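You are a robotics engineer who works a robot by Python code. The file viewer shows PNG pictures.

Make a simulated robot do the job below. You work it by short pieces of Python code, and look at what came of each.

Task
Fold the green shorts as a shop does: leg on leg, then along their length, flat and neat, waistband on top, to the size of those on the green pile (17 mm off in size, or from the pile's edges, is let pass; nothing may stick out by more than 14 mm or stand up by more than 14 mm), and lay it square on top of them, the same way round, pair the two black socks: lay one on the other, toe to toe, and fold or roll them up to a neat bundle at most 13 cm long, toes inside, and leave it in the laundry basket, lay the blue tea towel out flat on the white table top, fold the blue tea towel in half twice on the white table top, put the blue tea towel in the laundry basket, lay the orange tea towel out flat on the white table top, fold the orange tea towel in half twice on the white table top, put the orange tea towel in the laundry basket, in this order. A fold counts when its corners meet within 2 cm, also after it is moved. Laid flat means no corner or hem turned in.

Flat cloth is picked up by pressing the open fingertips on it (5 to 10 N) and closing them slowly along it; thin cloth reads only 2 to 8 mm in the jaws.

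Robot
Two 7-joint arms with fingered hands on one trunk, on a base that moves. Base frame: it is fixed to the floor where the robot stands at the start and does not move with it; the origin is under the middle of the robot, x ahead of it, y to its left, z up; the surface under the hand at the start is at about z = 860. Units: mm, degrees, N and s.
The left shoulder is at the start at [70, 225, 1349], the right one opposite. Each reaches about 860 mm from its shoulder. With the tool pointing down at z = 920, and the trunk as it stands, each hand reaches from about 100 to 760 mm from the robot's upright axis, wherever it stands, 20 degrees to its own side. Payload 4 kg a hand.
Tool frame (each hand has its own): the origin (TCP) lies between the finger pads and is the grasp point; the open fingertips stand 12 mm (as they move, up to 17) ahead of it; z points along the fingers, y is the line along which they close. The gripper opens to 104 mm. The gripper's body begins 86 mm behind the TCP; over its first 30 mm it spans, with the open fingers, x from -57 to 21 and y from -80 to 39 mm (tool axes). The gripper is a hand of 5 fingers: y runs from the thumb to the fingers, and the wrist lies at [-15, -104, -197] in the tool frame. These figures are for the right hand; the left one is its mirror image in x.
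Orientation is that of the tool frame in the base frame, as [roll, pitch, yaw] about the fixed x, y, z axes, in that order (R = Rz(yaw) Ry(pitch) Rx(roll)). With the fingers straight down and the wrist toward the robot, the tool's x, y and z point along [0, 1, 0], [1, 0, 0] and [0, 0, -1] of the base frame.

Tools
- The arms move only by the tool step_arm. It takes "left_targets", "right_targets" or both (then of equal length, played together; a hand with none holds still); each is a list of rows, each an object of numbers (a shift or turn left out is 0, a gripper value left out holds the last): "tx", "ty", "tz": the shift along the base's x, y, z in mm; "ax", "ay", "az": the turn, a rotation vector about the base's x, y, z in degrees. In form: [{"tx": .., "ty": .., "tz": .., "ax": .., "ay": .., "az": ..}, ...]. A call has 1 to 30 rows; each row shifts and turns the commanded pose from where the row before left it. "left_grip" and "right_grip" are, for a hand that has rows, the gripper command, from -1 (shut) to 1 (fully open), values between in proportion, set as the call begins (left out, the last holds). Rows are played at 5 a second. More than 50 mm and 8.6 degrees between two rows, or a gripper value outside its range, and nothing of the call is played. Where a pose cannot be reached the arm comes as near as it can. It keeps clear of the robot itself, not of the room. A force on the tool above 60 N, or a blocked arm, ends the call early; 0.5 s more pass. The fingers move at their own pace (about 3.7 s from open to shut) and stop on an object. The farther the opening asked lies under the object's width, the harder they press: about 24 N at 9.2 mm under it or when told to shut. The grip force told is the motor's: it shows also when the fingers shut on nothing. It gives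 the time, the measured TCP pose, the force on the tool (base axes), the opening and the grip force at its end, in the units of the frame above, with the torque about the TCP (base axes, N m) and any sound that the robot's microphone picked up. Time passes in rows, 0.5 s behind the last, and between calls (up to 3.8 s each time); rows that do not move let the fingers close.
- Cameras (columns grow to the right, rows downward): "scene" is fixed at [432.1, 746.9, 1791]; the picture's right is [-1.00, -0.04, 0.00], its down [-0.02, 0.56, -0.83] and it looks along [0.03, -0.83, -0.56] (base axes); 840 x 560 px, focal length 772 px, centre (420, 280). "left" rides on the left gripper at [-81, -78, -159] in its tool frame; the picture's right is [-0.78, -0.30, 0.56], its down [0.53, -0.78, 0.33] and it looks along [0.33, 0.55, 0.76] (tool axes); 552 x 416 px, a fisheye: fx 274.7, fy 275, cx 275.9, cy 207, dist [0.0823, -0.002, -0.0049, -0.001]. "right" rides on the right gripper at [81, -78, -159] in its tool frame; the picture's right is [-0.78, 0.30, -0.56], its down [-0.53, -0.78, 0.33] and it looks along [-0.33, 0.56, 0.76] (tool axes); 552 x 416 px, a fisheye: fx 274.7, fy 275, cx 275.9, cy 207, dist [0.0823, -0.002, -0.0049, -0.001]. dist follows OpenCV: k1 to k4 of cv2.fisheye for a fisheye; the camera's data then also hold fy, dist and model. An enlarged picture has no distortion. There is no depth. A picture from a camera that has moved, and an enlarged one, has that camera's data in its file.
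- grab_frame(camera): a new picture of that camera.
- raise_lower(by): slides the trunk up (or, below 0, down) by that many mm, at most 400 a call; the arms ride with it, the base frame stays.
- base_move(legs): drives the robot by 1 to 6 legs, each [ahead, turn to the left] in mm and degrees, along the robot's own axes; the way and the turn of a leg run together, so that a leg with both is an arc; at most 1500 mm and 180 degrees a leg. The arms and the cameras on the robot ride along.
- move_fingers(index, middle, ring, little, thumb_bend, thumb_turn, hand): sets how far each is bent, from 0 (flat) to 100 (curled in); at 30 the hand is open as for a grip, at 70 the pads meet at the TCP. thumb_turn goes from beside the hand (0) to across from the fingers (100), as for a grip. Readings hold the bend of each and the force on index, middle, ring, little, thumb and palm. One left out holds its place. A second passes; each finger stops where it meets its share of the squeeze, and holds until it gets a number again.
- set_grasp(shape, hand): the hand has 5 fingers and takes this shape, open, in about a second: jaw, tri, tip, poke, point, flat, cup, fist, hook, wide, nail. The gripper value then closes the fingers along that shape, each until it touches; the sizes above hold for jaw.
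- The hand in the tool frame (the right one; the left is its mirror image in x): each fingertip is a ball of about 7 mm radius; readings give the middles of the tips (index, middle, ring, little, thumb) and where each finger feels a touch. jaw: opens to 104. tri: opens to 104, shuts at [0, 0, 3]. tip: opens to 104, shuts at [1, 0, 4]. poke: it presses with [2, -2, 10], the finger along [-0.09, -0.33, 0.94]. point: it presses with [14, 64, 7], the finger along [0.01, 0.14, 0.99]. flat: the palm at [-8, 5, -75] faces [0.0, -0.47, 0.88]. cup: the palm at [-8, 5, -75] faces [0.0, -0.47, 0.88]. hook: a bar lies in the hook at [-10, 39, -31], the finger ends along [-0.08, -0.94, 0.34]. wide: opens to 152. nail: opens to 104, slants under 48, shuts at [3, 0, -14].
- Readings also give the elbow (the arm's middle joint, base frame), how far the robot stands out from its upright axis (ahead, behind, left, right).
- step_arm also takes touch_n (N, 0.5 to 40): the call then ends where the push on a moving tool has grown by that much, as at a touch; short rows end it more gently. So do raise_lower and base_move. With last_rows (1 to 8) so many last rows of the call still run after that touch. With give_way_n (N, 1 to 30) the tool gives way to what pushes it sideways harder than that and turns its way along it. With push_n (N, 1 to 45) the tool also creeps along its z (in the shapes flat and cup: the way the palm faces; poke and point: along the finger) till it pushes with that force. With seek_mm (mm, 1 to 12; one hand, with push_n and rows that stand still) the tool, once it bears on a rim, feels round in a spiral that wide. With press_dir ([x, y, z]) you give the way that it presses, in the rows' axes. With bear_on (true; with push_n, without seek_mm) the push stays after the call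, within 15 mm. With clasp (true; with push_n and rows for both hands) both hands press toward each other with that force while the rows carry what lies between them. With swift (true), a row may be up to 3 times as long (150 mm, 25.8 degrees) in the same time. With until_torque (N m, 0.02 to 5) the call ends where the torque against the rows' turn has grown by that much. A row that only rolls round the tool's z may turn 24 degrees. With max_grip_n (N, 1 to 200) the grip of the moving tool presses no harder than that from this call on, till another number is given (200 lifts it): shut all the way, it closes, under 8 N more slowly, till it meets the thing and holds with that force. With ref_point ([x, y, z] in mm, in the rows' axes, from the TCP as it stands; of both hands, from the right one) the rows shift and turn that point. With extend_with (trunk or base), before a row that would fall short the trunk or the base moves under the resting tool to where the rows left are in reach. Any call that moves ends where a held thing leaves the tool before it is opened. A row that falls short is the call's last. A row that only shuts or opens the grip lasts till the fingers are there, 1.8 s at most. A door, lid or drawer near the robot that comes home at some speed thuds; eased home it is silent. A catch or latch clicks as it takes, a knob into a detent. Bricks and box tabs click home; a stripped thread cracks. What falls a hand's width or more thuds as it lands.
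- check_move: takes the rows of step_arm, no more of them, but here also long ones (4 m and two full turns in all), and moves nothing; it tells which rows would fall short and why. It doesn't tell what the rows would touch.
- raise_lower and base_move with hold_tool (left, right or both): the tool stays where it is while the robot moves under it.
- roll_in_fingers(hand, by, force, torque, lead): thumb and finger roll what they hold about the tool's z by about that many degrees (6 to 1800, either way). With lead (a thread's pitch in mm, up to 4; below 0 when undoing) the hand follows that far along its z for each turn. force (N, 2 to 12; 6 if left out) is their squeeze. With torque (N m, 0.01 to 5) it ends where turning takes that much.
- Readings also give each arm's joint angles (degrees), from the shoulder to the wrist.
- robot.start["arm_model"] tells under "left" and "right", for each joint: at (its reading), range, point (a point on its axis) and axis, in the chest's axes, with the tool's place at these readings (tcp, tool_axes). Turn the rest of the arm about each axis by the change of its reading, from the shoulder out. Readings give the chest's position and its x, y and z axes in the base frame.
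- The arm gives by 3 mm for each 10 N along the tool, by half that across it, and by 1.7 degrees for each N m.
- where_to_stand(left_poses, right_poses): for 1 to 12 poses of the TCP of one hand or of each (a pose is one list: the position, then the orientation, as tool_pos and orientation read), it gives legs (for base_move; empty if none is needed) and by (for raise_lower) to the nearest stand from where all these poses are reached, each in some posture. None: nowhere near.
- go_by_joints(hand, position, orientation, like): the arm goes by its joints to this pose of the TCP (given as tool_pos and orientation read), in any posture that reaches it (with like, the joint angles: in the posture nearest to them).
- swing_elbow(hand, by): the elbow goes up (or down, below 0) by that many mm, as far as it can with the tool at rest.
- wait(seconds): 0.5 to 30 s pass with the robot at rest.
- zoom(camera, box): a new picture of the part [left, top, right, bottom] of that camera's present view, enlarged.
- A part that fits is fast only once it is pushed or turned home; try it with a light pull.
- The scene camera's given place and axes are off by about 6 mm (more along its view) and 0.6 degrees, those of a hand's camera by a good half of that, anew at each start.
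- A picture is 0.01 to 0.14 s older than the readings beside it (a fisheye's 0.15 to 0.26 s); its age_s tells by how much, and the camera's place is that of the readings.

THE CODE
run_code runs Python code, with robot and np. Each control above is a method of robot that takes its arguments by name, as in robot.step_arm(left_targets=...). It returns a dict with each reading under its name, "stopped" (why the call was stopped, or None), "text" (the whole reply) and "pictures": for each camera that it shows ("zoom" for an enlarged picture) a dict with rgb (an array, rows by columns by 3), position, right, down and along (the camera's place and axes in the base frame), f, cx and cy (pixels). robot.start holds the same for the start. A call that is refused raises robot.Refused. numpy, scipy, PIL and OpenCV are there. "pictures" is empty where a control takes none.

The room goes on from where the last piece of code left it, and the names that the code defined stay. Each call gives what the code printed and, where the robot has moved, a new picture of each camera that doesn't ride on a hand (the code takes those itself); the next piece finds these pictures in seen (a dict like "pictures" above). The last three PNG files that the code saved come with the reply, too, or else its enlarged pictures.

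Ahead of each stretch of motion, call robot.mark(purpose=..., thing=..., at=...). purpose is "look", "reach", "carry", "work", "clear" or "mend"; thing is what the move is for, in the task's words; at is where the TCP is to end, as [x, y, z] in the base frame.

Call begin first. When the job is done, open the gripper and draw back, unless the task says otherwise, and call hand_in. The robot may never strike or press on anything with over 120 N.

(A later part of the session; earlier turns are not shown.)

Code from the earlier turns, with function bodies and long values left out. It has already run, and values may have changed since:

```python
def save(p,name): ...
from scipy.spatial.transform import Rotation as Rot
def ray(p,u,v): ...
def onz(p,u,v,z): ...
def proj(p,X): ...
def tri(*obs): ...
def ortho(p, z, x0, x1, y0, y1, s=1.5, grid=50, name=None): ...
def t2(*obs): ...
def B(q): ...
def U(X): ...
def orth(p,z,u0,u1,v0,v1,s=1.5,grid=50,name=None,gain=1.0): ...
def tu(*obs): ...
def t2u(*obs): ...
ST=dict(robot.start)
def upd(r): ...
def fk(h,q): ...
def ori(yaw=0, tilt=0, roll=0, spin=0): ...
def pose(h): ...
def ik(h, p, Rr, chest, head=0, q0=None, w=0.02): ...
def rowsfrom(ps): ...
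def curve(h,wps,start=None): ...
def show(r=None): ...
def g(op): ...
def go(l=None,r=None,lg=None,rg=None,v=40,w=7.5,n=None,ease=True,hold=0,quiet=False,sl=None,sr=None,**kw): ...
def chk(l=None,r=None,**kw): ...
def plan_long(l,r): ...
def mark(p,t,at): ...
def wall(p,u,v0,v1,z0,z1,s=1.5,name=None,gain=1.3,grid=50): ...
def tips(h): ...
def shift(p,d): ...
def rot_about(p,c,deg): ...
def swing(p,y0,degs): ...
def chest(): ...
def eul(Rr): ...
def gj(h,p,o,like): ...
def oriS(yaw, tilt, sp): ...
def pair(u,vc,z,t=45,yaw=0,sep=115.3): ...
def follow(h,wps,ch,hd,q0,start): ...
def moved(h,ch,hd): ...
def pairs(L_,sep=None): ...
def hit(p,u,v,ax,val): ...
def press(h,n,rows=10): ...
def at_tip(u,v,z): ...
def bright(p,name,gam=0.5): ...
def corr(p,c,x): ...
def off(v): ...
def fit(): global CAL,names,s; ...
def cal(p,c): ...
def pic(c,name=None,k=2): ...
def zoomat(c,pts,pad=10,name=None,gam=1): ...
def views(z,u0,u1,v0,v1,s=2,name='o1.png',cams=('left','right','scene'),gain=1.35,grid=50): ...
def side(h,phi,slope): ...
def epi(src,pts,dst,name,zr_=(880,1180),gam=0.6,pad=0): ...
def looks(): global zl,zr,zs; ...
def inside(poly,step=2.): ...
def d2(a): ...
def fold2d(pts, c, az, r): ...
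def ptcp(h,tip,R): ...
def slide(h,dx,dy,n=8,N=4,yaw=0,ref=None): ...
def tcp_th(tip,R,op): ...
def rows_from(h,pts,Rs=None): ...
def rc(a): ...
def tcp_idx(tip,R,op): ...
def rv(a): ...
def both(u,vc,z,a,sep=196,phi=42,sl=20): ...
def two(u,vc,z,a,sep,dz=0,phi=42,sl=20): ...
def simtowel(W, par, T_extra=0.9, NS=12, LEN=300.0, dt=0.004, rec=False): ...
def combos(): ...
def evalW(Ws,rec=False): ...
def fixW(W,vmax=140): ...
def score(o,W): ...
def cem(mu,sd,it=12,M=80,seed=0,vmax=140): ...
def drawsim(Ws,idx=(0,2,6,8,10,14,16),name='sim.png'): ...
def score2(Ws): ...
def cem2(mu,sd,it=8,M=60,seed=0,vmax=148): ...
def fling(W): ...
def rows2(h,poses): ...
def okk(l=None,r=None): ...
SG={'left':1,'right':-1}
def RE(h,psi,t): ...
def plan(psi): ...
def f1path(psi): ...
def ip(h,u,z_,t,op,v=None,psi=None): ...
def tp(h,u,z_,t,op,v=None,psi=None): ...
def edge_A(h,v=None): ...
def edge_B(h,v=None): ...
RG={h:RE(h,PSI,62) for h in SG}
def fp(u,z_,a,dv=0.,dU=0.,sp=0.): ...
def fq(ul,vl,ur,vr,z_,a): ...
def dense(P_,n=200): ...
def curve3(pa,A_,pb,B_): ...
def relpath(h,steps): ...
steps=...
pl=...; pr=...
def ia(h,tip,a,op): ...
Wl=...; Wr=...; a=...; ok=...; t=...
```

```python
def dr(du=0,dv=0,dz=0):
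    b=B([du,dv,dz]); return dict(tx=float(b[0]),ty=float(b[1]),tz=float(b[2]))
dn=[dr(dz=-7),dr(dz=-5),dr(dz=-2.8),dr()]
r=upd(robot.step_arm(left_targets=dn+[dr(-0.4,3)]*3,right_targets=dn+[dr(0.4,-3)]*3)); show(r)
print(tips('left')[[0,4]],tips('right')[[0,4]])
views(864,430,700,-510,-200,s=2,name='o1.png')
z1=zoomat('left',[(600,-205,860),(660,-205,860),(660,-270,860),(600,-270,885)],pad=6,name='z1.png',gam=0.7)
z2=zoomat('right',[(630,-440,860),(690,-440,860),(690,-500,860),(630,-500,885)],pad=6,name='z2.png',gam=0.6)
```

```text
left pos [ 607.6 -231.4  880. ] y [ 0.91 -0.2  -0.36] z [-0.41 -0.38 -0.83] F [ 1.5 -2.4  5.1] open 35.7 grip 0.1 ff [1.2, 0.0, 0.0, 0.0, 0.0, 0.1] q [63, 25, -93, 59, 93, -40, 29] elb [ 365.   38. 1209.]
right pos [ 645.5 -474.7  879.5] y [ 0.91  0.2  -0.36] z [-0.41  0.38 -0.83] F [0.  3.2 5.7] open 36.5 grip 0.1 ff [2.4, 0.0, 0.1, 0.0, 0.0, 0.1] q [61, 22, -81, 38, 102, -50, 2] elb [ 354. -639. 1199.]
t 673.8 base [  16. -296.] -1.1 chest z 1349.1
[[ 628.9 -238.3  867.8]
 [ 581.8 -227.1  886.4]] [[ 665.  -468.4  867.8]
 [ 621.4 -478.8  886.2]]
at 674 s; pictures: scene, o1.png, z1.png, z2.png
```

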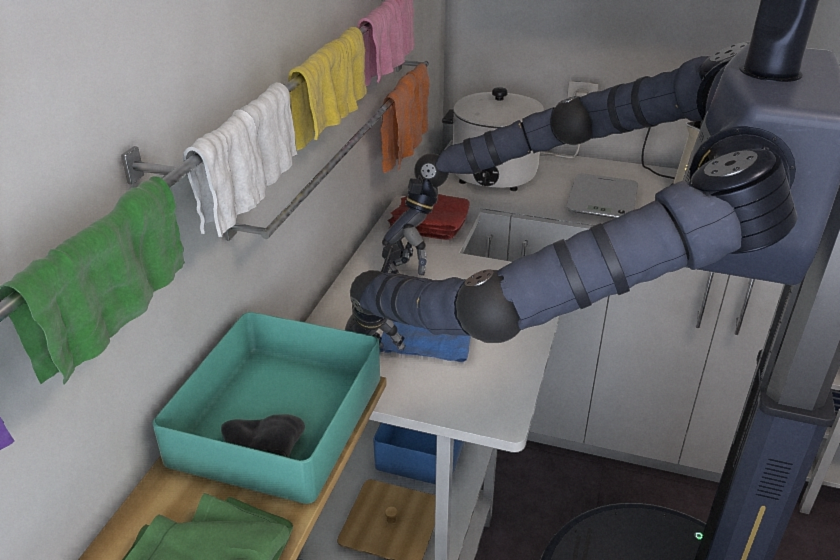

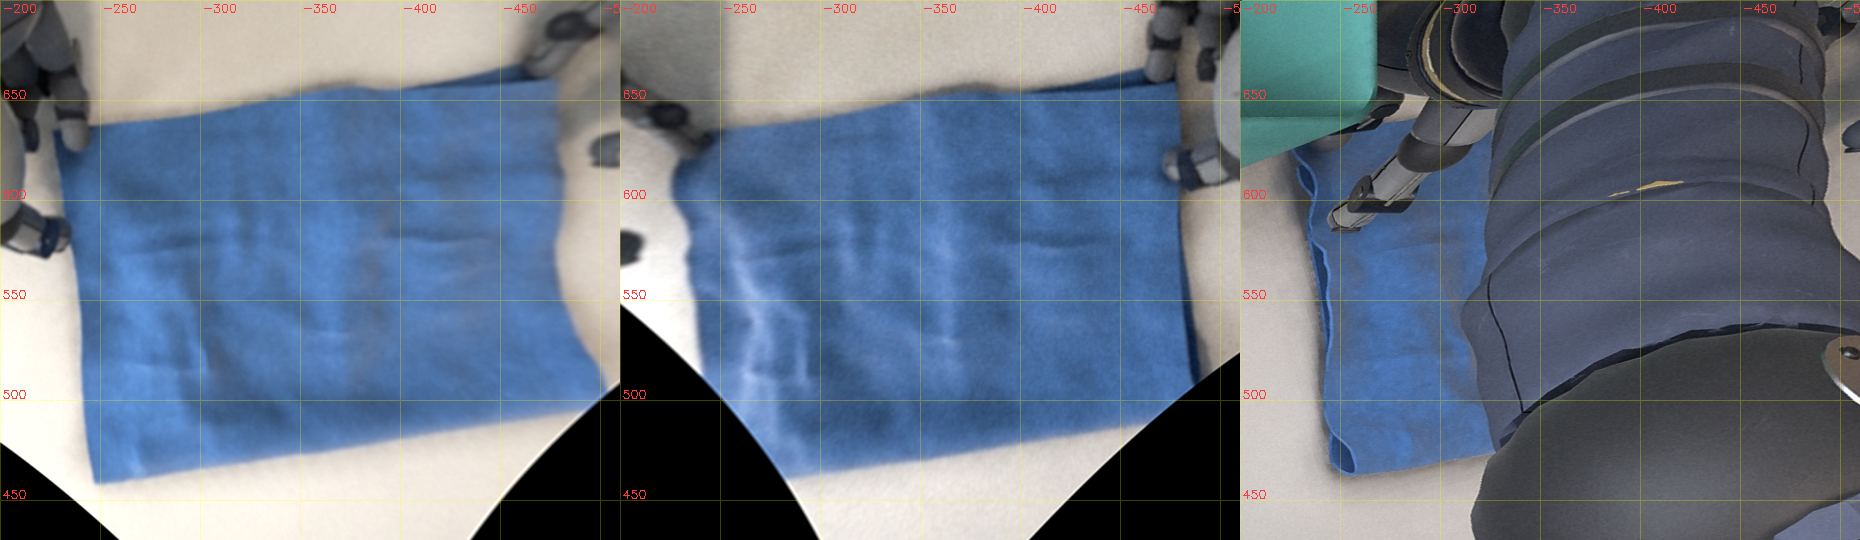

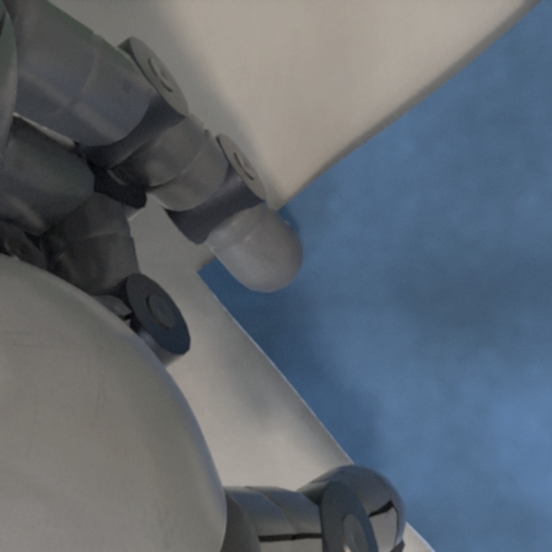

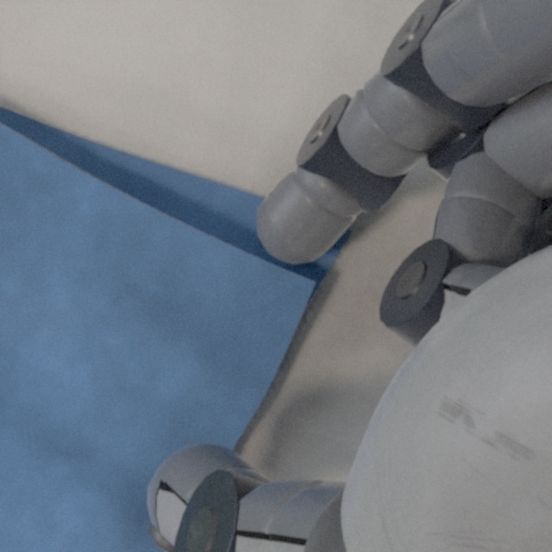

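```python
r=upd(robot.step_arm(left_targets=[dr(-0.5,3,-1.0)]*3,right_targets=[dr(0.5,-3,-1.0)]*3)); show(r)
print(tips('left')[[0,4]],tips('right')[[0,4]])
views(864,430,700,-510,-200,s=2,name='o1.png')
z1=zoomat('scene',[(450,-215,860),(660,-205,860),(660,-270,860),(450,-270,885)],pad=6,name='z1.png',gam=0.7)
z2=zoomat('right',[(630,-440,860),(690,-440,860),(690,-500,860),(630,-500,885)],pad=6,name='z2.png',gam=0.6)
```

```text
left pos [ 607.1 -223.4  879.6] y [ 0.91 -0.2  -0.35] z [-0.41 -0.38 -0.83] F [ 1.7 -4.  10.3] open 35.0 grip 0.0 ff [3.8, 0.1, 0.0, 0.0, 0.0, 0.0] q [63, 26, -93, 59, 93, -40, 28] elb [ 363.   43. 1208.]
right pos [ 647.3 -482.1  879.1] y [ 0.91  0.2  -0.35] z [-0.41  0.38 -0.83] F [-0.7  5.7  9.8] open 37.1 grip 0.1 ff [6.5, 0.0, 0.0, 0.1, 0.1, 0.1] q [60, 22, -80, 35, 103, -51, -1] elb [ 354. -637. 1198.]
t 674.8 base [  16. -296.] -1.1 chest z 1349.2
[[ 627.7 -229.6  867.3]
 [ 581.2 -219.   885.8]] [[ 667.1 -474.5  868.6]
 [ 623.2 -486.3  885.7]]
at 675 s; pictures: scene, o1.png, z1.png, z2.png
```

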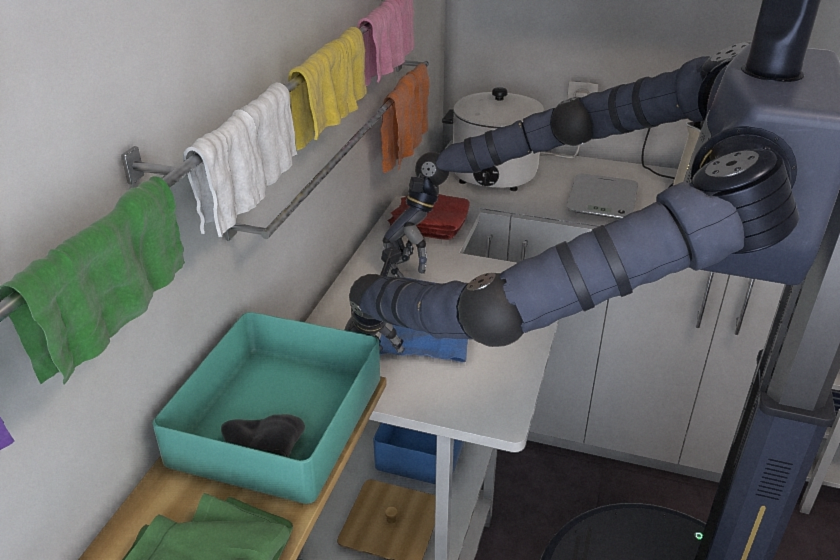

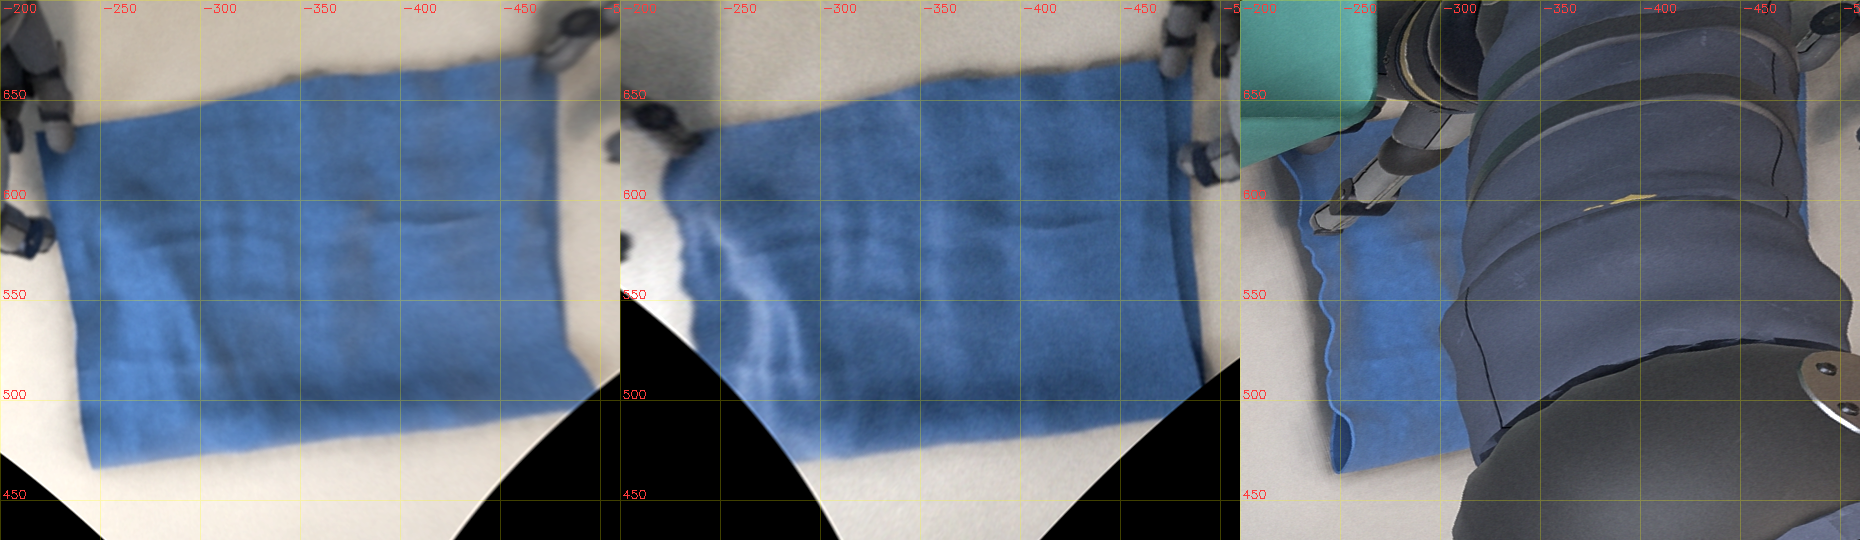

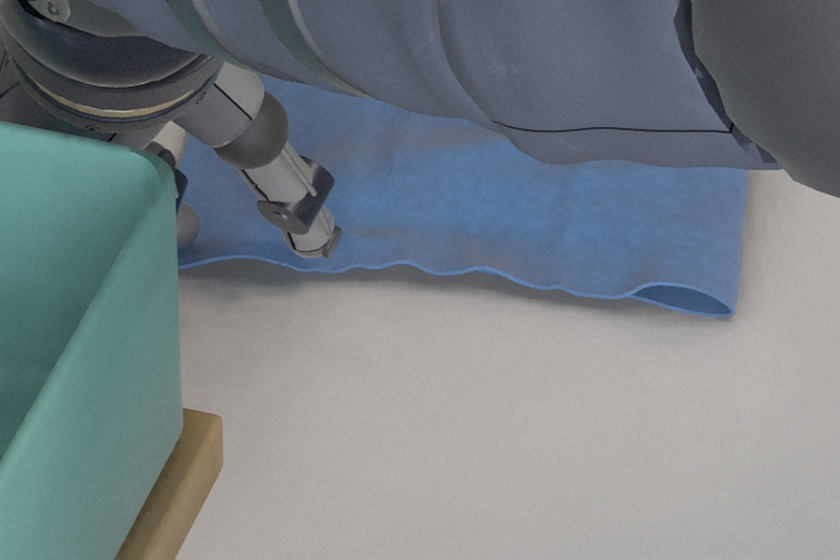

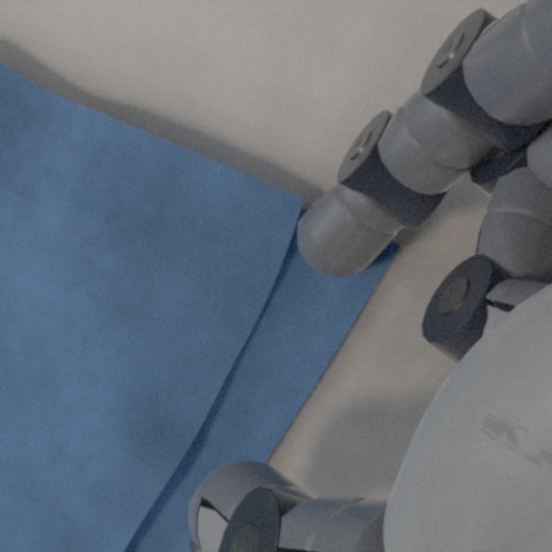

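```python
r=upd(robot.step_arm(left_targets=[dr(0.4,-2.6,1.0)]*3,right_targets=[dr(-0.4,2.6,1.0)]*3)); show(r)
print(tips('left')[[0,4]],tips('right')[[0,4]])
views(864,430,700,-510,-200,s=2,name='o1.png')
z1=zoomat('scene',[(450,-215,860),(660,-205,860),(660,-270,860),(450,-270,885)],pad=6,name='z1.png',gam=0.7)
z2=zoomat('right',[(630,-440,860),(690,-440,860),(690,-500,860),(630,-500,885)],pad=6,name='z2.png',gam=0.6)
```

```text
left pos [ 607.5 -227.6  880.5] y [ 0.91 -0.2  -0.36] z [-0.41 -0.38 -0.83] F [-0.5  3.5  8.6] open 33.8 grip 0.0 ff [2.0, 0.0, 0.1, 0.1, 0.0, 0.1] q [64, 25, -96, 59, 94, -39, 30] elb [ 367.   41. 1213.]
right pos [ 646.2 -478.4  880.8] y [ 0.91  0.2  -0.35] z [-0.4   0.37 -0.84] F [-1.   0.3  6.8] open 37.4 grip 0.0 ff [3.5, 0.1, 0.0, 0.0, 0.0, 0.1] q [62, 23, -84, 38, 105, -49, 2] elb [ 355. -640. 1203.]
t 675.8 base [  16. -296.] -1.1 chest z 1348.3
[[ 628.4 -232.8  867.9]
 [ 581.7 -223.4  886.8]] [[ 667.9 -472.7  867.3]
 [ 622.1 -482.4  887.4]]
at 676 s; pictures: scene, o1.png, z1.png, z2.png
```

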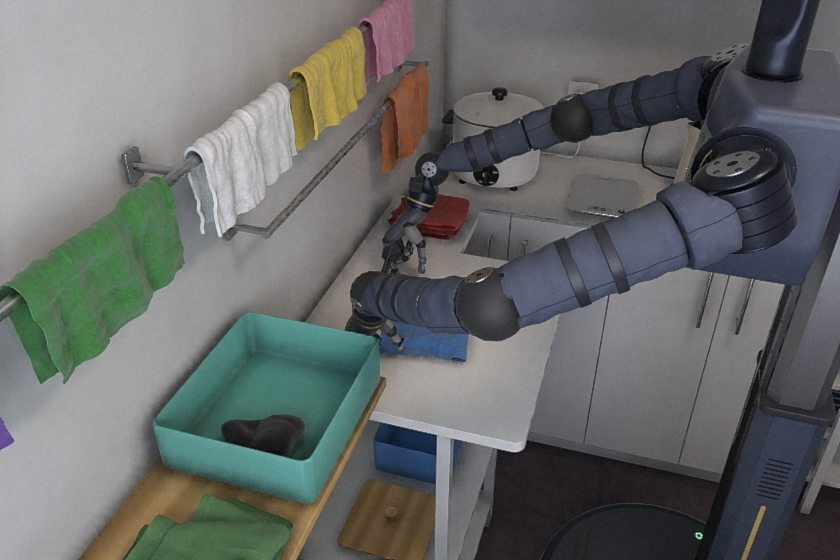

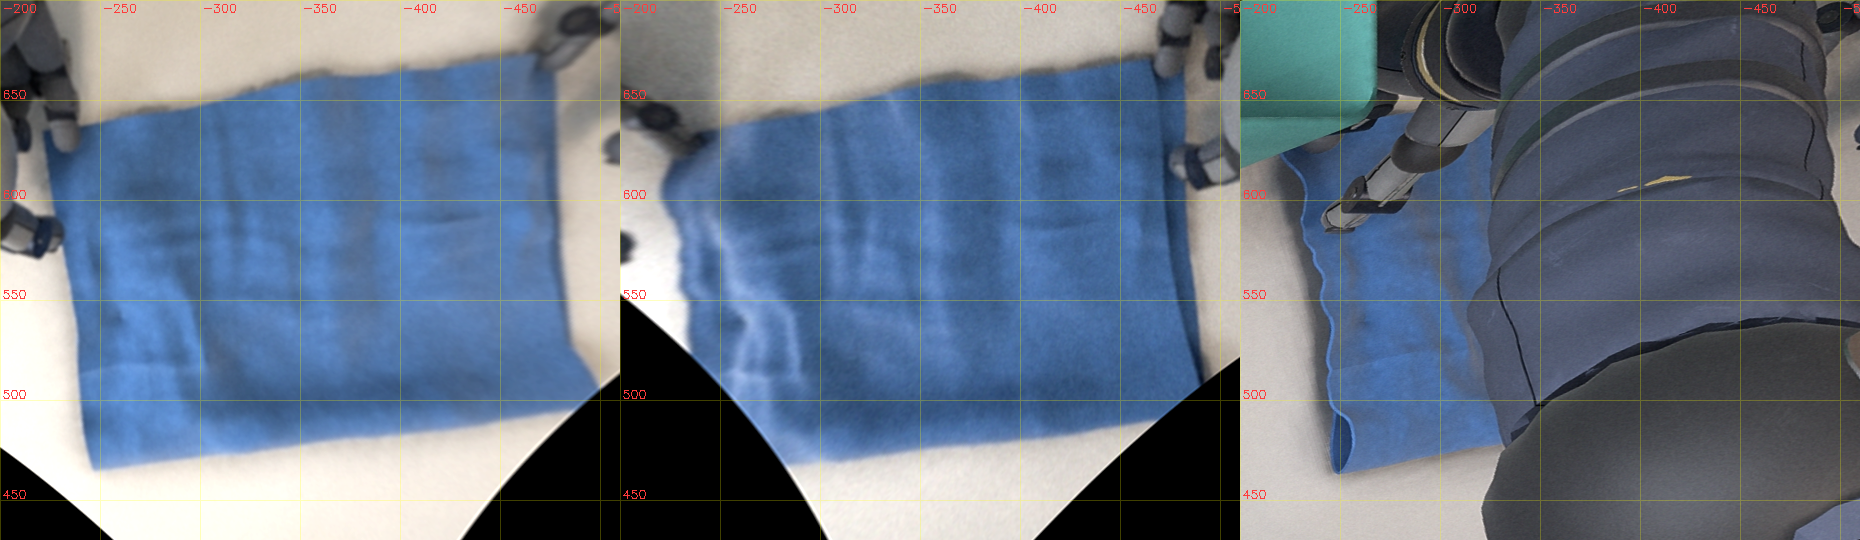

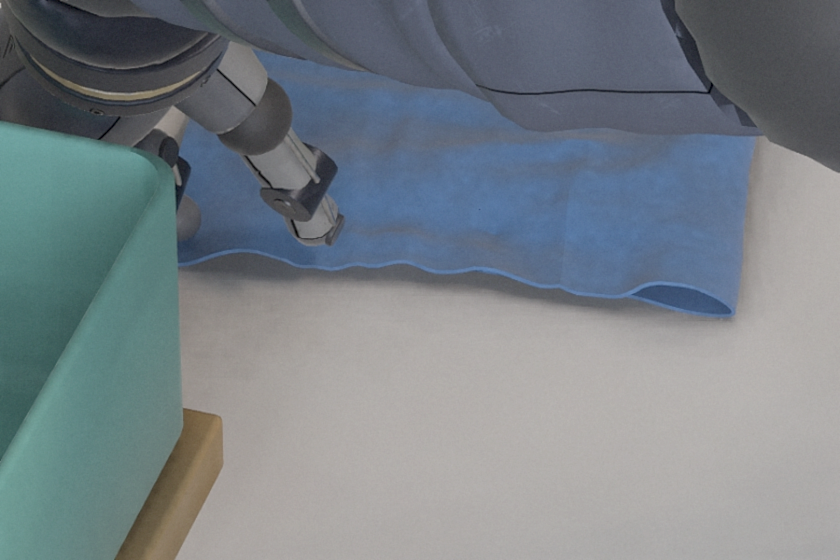

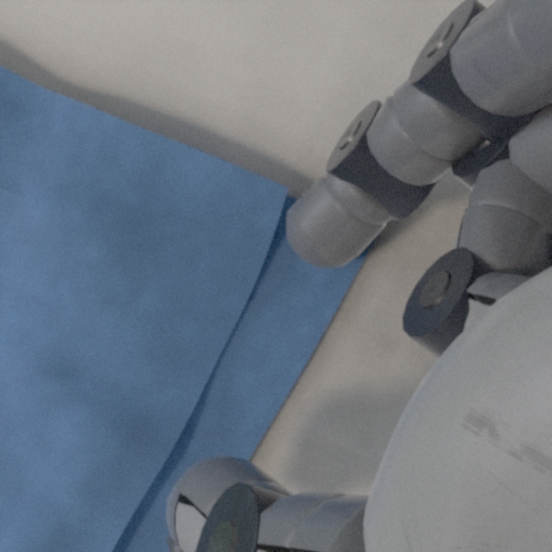

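```python
rl=[dr(0.3,-2.5,0.4)]*3+[dr(0,-1,0),dr(0,0,5),dr(0,0,12),dr(-3,8,18)]
rr=[dr(-0.2,1.3,0.3)]*3+[dr(0,0,0),dr(0,0,5),dr(0,-2,12),dr(-3,-10,18)]
r=upd(robot.step_arm(left_targets=rl,right_targets=rr)); show(r)
views(865,430,700,-510,-200,s=2,name='o1.png')
z1=zoomat('left',[(590,-205,860),(660,-205,860),(660,-270,860),(590,-270,865)],pad=6,name='z1.png',gam=0.6)
z2=zoomat('right',[(630,-440,860),(690,-440,860),(690,-500,860),(630,-500,865)],pad=6,name='z2.png',gam=0.6)
```

```text
left pos [ 605.4 -228.8  912.6] y [ 0.91 -0.2  -0.37] z [-0.42 -0.37 -0.83] F [0.5 0.2 0.6] open 36.3 grip 0.2 ff [0.0, 0.1, 0.0, 0.0, 0.1, 0.0] q [68, 28, -96, 66, 92, -42, 35] elb [ 369.   56. 1231.]
right pos [ 641.7 -485.7  912.6] y [ 0.91  0.2  -0.36] z [-0.41  0.37 -0.83] F [1.  0.7 0.2] open 37.0 grip 0.1 ff [0.0, 0.1, 0.1, 0.1, 0.0, 0.0] q [64, 29, -85, 48, 102, -51, 8] elb [ 349. -672. 1221.]
t 678.4 base [  16. -296.] -1.1 chest z 1348.3
at 678 s; pictures: scene, o1.png, z1.png, z2.png
```

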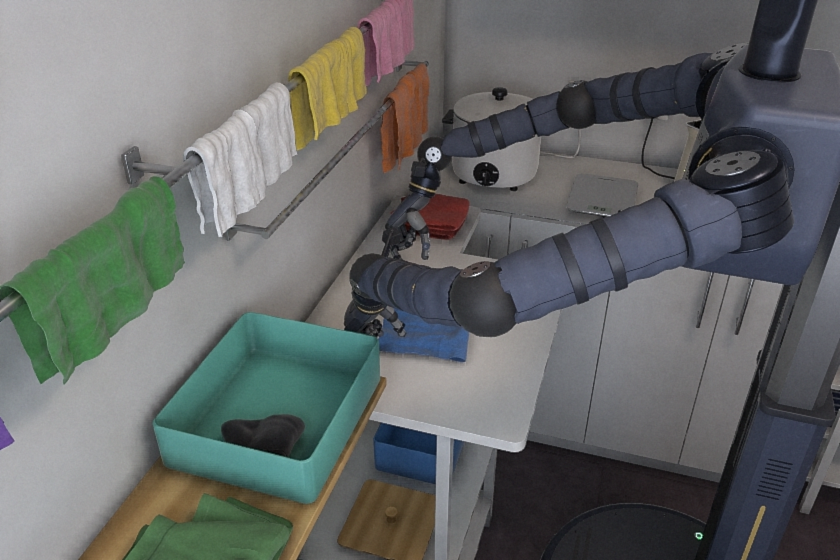

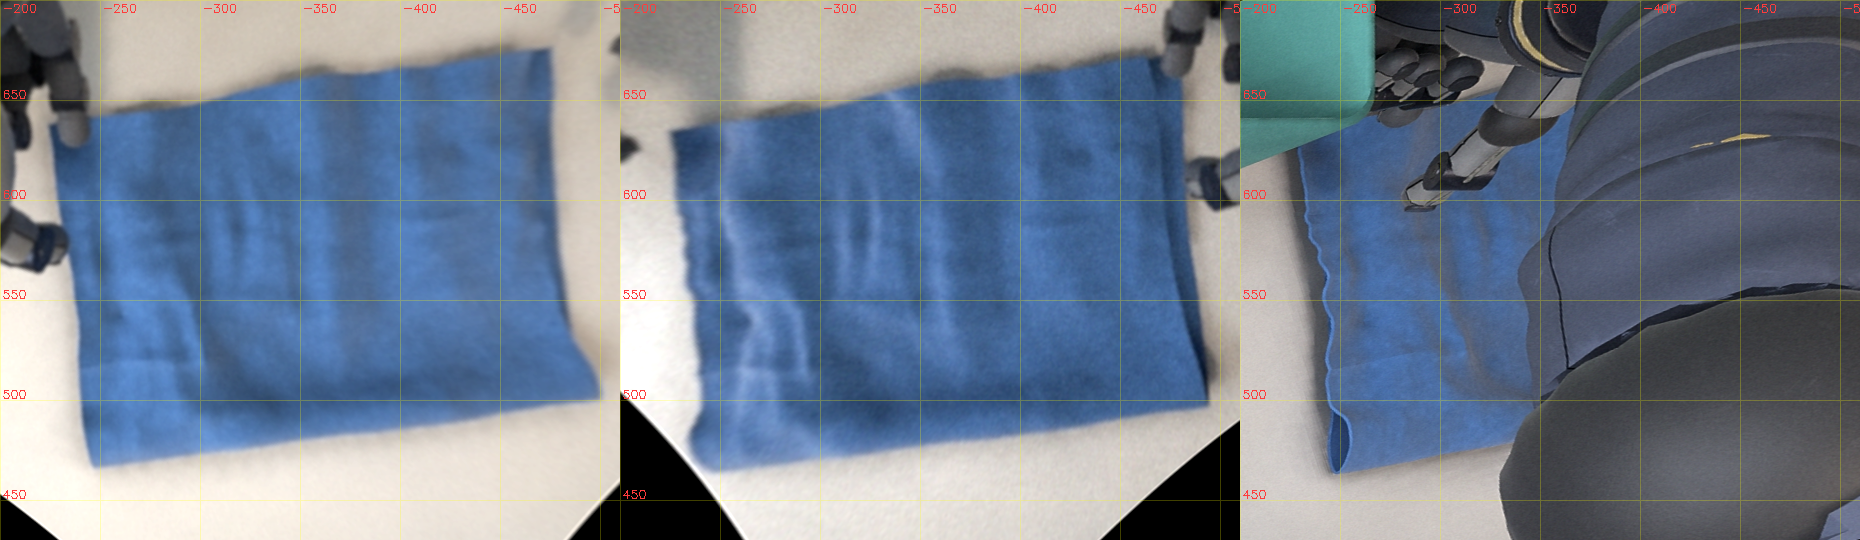

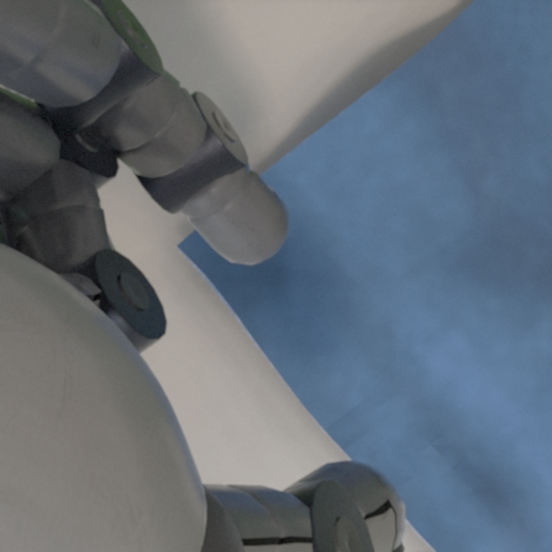

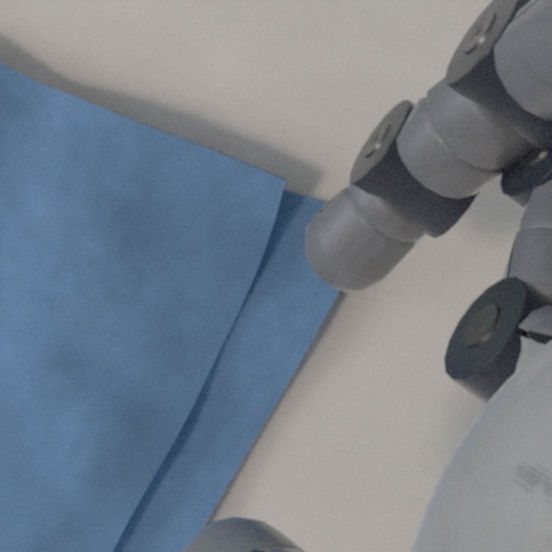

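```python
def rot2(p,th): 
    c,s=np.cos(np.radians(th)),np.sin(np.radians(th)); p=np.array(p,float); return np.stack([c*p[...,0]-s*p[...,1],s*p[...,0]+c*p[...,1]],-1)
KP=dict(foldL=(466,-245),foldR=(498,-494),FL=(636,-226),BL=(630,-240),FR=(671,-464),BR=(675,-479))
C0=np.array([567.5,-361.]); C1=np.array([407.,-300.]); TH=-95.7
def turnpath(C0,C1,TH,off,yaw0,zt,fs=((0.25,0.12),(0.5,0.30),(0.75,0.54),(0.93,0.80),(1,1))):
    out=[]; mins=[]
    for fr_,ft in ((0,0),)+tuple(fs):
        C=C0+(C1-C0)*ft; th=TH*fr_
        p=C+rot2(off,th); out.append((np.array([p[0],p[1],zt]),ori(yaw0+th,0)))
        mins.append(min((C+rot2(np.array(k)-C0,th))[0] for k in KP.values()))
    return out,np.round(mins)
off=np.array([3.,-22.])
for h,y0 in (('left',25),('left',10),('right',75),('right',60)):
    T,mins=turnpath(C0,C1,TH,off,y0,868.5)
    pre=[(T[0][0]+[0,0,45],T[0][1])]
    if h=='left':
        other=[(np.array([470,-540,930.]),RE('right',25,10))]*1+[ip('right',330,905,45,40,v=-530)]*len(T)
        ok,t=okk(pre+T,other)
    else:
        other=[(np.array([450,-150,940.]),RE('left',25,10))]*1+[ip('left',330,905,45,40,v=-130)]*len(T)
        ok,t=okk(other,pre+T)
    print(h,y0,ok,mins,t[:250] if not ok else '')
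```

```text
left 25 True [466. 431. 374. 333. 305. 279.] 
left 10 True [466. 431. 374. 333. 305. 279.] 
right 75 True [466. 431. 374. 333. 305. 279.] 
right 60 True [466. 431. 374. 333. 305. 279.]
at 678 s; pictures: scene
```

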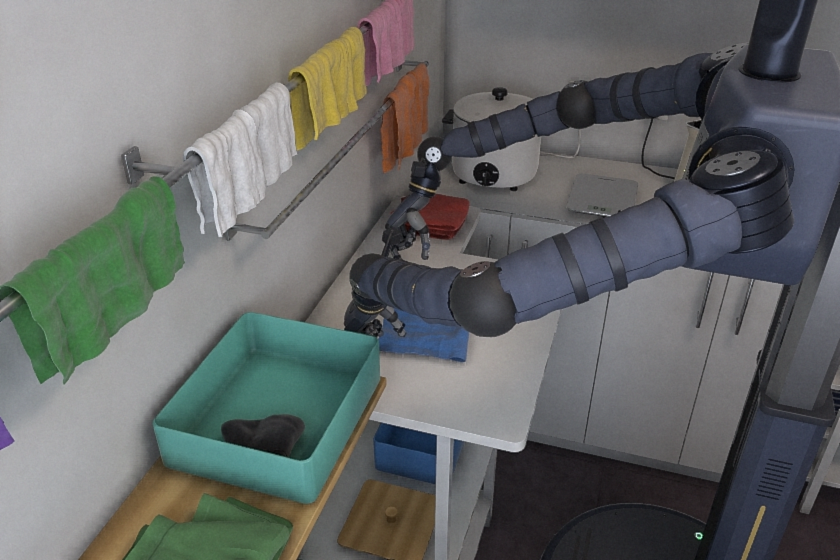

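```python
T,mins=turnpath(C0,C1,TH,off,70,868.5)
Wr=[(np.array([610,-440,925.]),RE('right',45,-8)),(T[0][0]+[0,0,30],T[0][1]),(T[0][0]+[0,0,14],T[0][1])]
Wl=[(np.array([480,-170,935.]),RE('left',25,10)),ip('left',360,912,35,40,v=-150),ip('left',345,905,38,40,v=-150)]
ok,t=okk(Wl,Wr); print(ok)
if ok:
    mark('reach','blue tea towel',T[0][0])
    r=go(Wl,Wr,lg=g(40),rg=g(100),v=30,w=6)
    print(tips('right'))
    views(865,430,700,-510,-200,s=2,name='o1.png')
```

```text
True
left pos [ 322.6 -140.3  891.9] y [ 0.72 -0.33  0.61] z [ 0.56 -0.26 -0.79] F [2.4 1.6 2. ] open 38.9 grip 0.0 ff [0.0, 0.0, 0.0, 0.1, 0.1, 0.1] q [18, 61, -101, 117, -81, -62, 122] elb [ 144.  202. 1177.]
right pos [ 570.8 -382.5  883.1] y [0.34 0.94 0.  ] z [-0.  0. -1.] F [0.3 0.8 0.7] open 92.8 grip 0.1 ff [0.0, 0.1, 0.0, 0.0, 0.0, 0.0] q [60, 30, -90, 72, 94, -37, -40] elb [ 336. -677. 1201.]
t 681.9 base [  16. -296.] -1.1 chest z 1347.7
[[ 589.5 -330.   880.1]
 [ 577.7 -389.9  929.7]
 [ 591.8 -398.2  939.2]
 [ 602.1 -403.6  945. ]
 [ 551.7 -435.8  881.7]]
at 682 s; pictures: scene, o1.png
```

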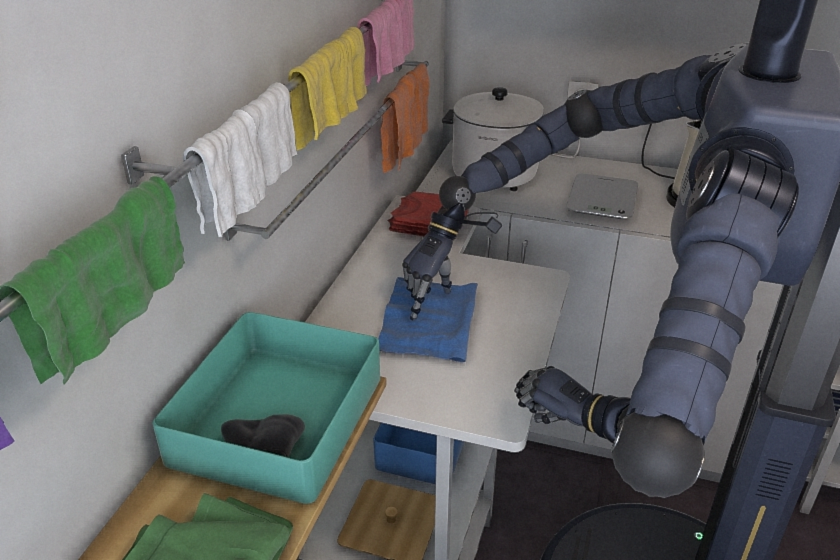

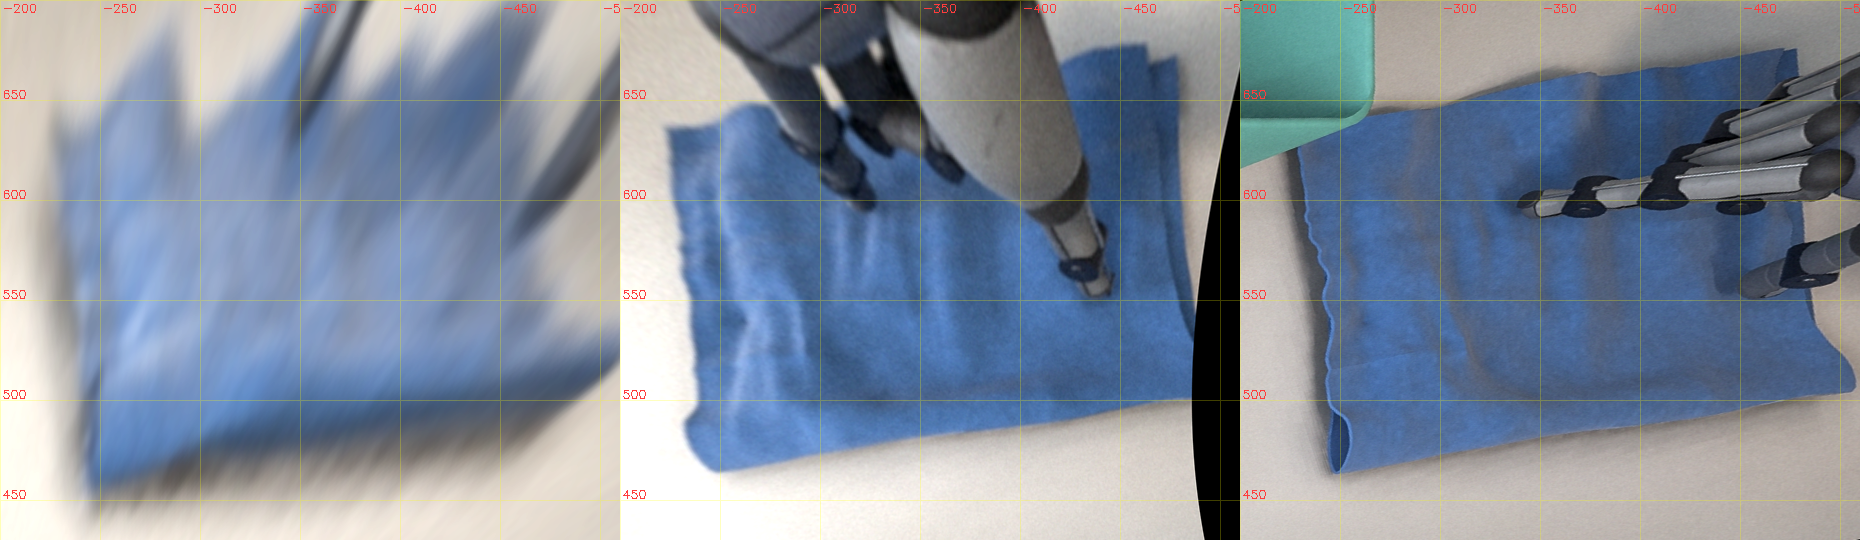

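```python
T,mins=turnpath(C0,C1+[2,0],TH,off,70,866.8)
T=[(p,R_@Rot.from_euler('x',-0.8,degrees=True).as_matrix()) for p,R_ in T]
print([(T[0][0]+T[0][1]@v_).round(1) for v_ in ([0,56,3],[0,-56,1.4])])
mark('work','blue tea towel',T[-1][0])
r=go(None,[T[0]],n=3,ease=False)
print(tips('right')[[0,4]])
if ST['right_ft_force'][2]>4:
    r=go(None,T[1:],v=14,w=6,sr=T[0])
    print(tips('right')[[0,4]])
    views(865,270,560,-430,-170,s=2,name='o1.png',cams=('right','scene'))
    pl=pic('left','l.png')
```

```text
[array([ 589.7, -330.3,  864.6]), array([ 551.4, -435.6,  864.6])]
left pos [ 322.4 -139.4  892.4] y [ 0.71 -0.33  0.62] z [ 0.56 -0.26 -0.79] F [1.9 1.  2.2] open 38.9 grip 0.1 ff [0.0, 0.0, 0.0, 0.0, 0.1, 0.1] q [18, 61, -101, 117, -81, -62, 122] elb [ 144.  202. 1178.]
right pos [ 571.1 -381.7  870.2] y [0.35 0.94 0.01] z [ 0.    0.01 -1.  ] F [-0.2  1.9  6.1] open 93.0 grip 0.1 ff [0.1, 0.0, 0.0, 0.1, 0.0, 0.1] q [59, 29, -91, 70, 96, -35, -43] elb [ 336. -672. 1196.]
t 683.7 base [  16. -296.] -1.1 chest z 1348.2
[[ 590.  -329.3  867.6]
 [ 549.4 -436.7  867.8]]
left pos [ 322.8 -139.8  892.5] y [ 0.71 -0.33  0.62] z [ 0.56 -0.26 -0.79] F [2.3 1.  1.8] open 38.9 grip 0.1 ff [0.1, 0.0, 0.1, 0.0, 0.0, 0.0] q [18, 61, -101, 117, -81, -62, 122] elb [ 144.  202. 1178.]
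right pos [ 387.8 -300.8  870.5] y [ 0.9  -0.43  0.  ] z [ 0.  0. -1.] F [2.6 0.5 9.9] open 85.8 grip 0.0 ff [0.1, 0.0, 0.0, 0.0, 0.1, 0.0] q [23, 11, -76, 102, -12, -103, 96] elb [ 211. -570. 1048.]
t 688.1 base [  16. -296.] -1.1 chest z 1348.2
[[ 438.9 -325.8  869.1]
 [ 341.1 -276.1  867.9]]
at 689 s; pictures: scene, o1.png, l.png
```

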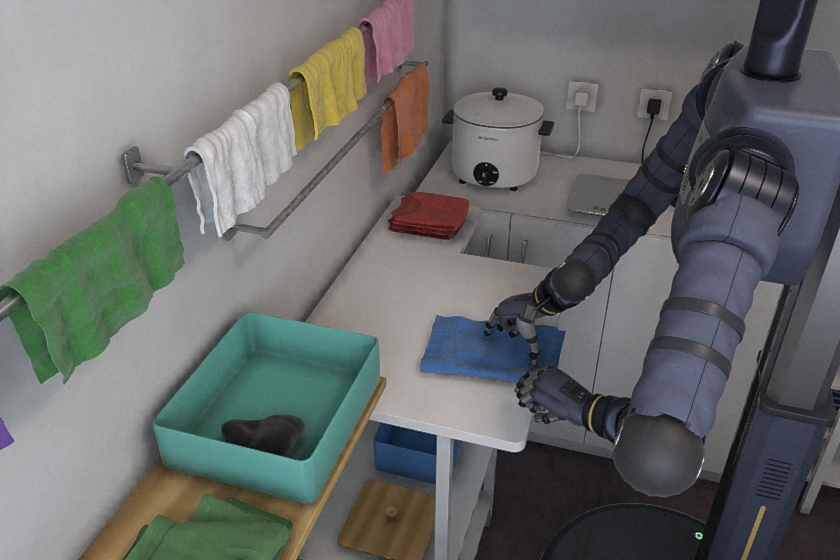

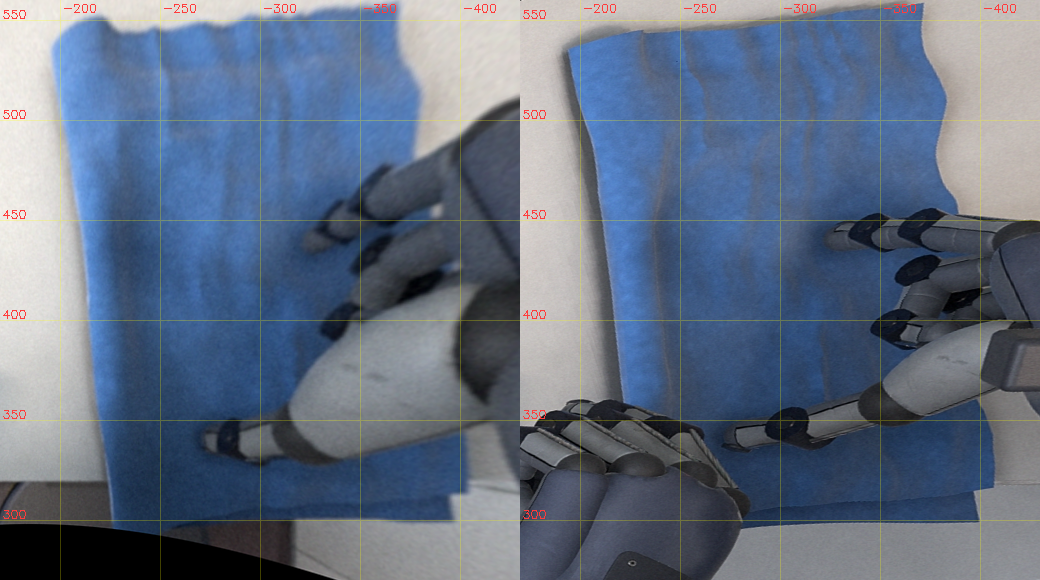

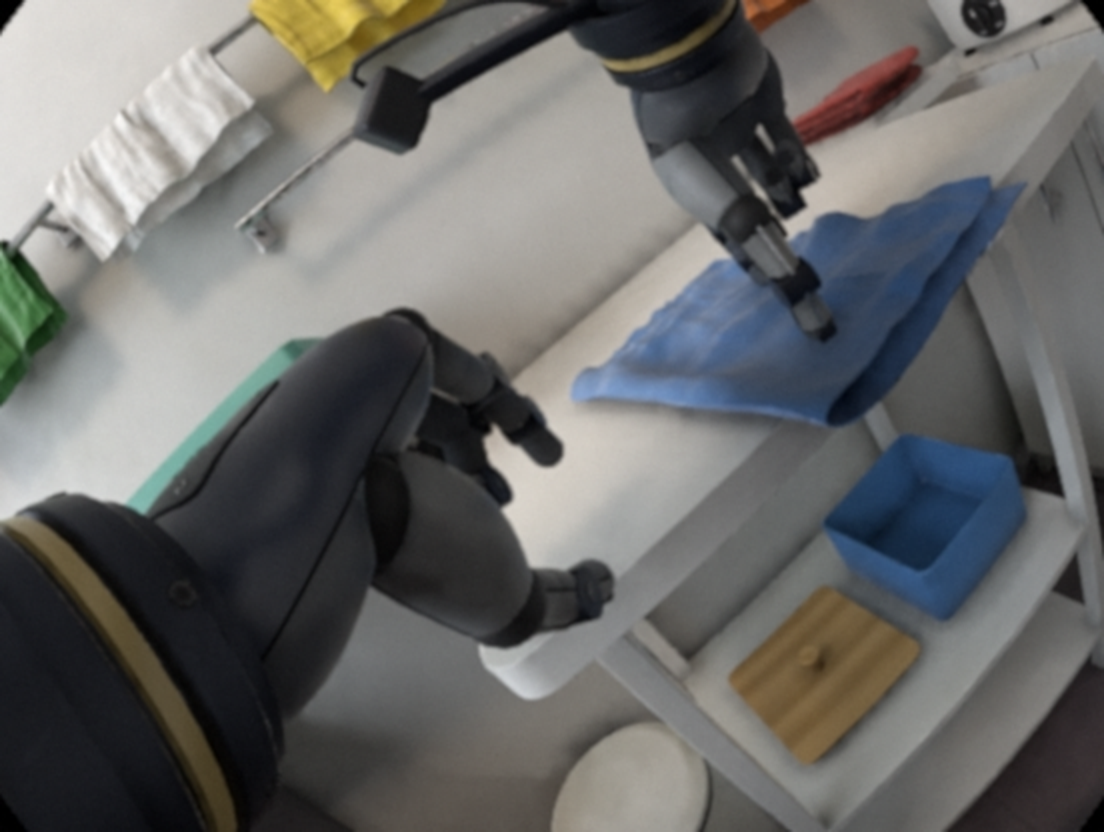

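```python
T2=(T[-1][0]+[-14,-2,0],Rot.from_euler('z',-4.5,degrees=True).as_matrix()@T[-1][1])
r=go(None,[T2],n=3,ease=False,sr=T[-1])
print(tips('right')[[0,4]])
views(865,270,560,-430,-170,s=2,name='o1.png',cams=('right','scene'))
z1=zoomat('left',[(270,-215,840),(270,-420,840),(340,-420,885),(340,-215,885)],pad=8,name='z1.png',gam=0.65)
z3=zoomat('scene',[(270,-215,840),(270,-420,840),(560,-420,885),(560,-180,865)],pad=8,name='z3.png',gam=0.7)
```

```text
left pos [ 322.8 -140.   892.5] y [ 0.71 -0.33  0.62] z [ 0.56 -0.26 -0.79] F [2.3 1.  1.9] open 38.9 grip 0.1 ff [0.0, 0.0, 0.1, 0.0, 0.0, 0.0] q [18, 61, -101, 117, -81, -62, 122] elb [ 144.  202. 1178.]
right pos [ 374.  -302.3  871.2] y [ 0.86 -0.5   0.02] z [ 0.02 -0.   -1.  ] F [2.5 1.  9. ] open 86.4 grip 0.0 ff [0.1, 0.0, 0.1, 0.0, 0.0, 0.0] q [21, 9, -76, 103, -15, -107, 100] elb [ 201. -563. 1042.]
t 692.0 base [  16. -296.] -1.1 chest z 1348.2
[[ 417.4 -327.5  867.2]
 [ 329.3 -271.1  868.7]]
at 693 s; pictures: scene, o1.png, z1.png, z3.png
```

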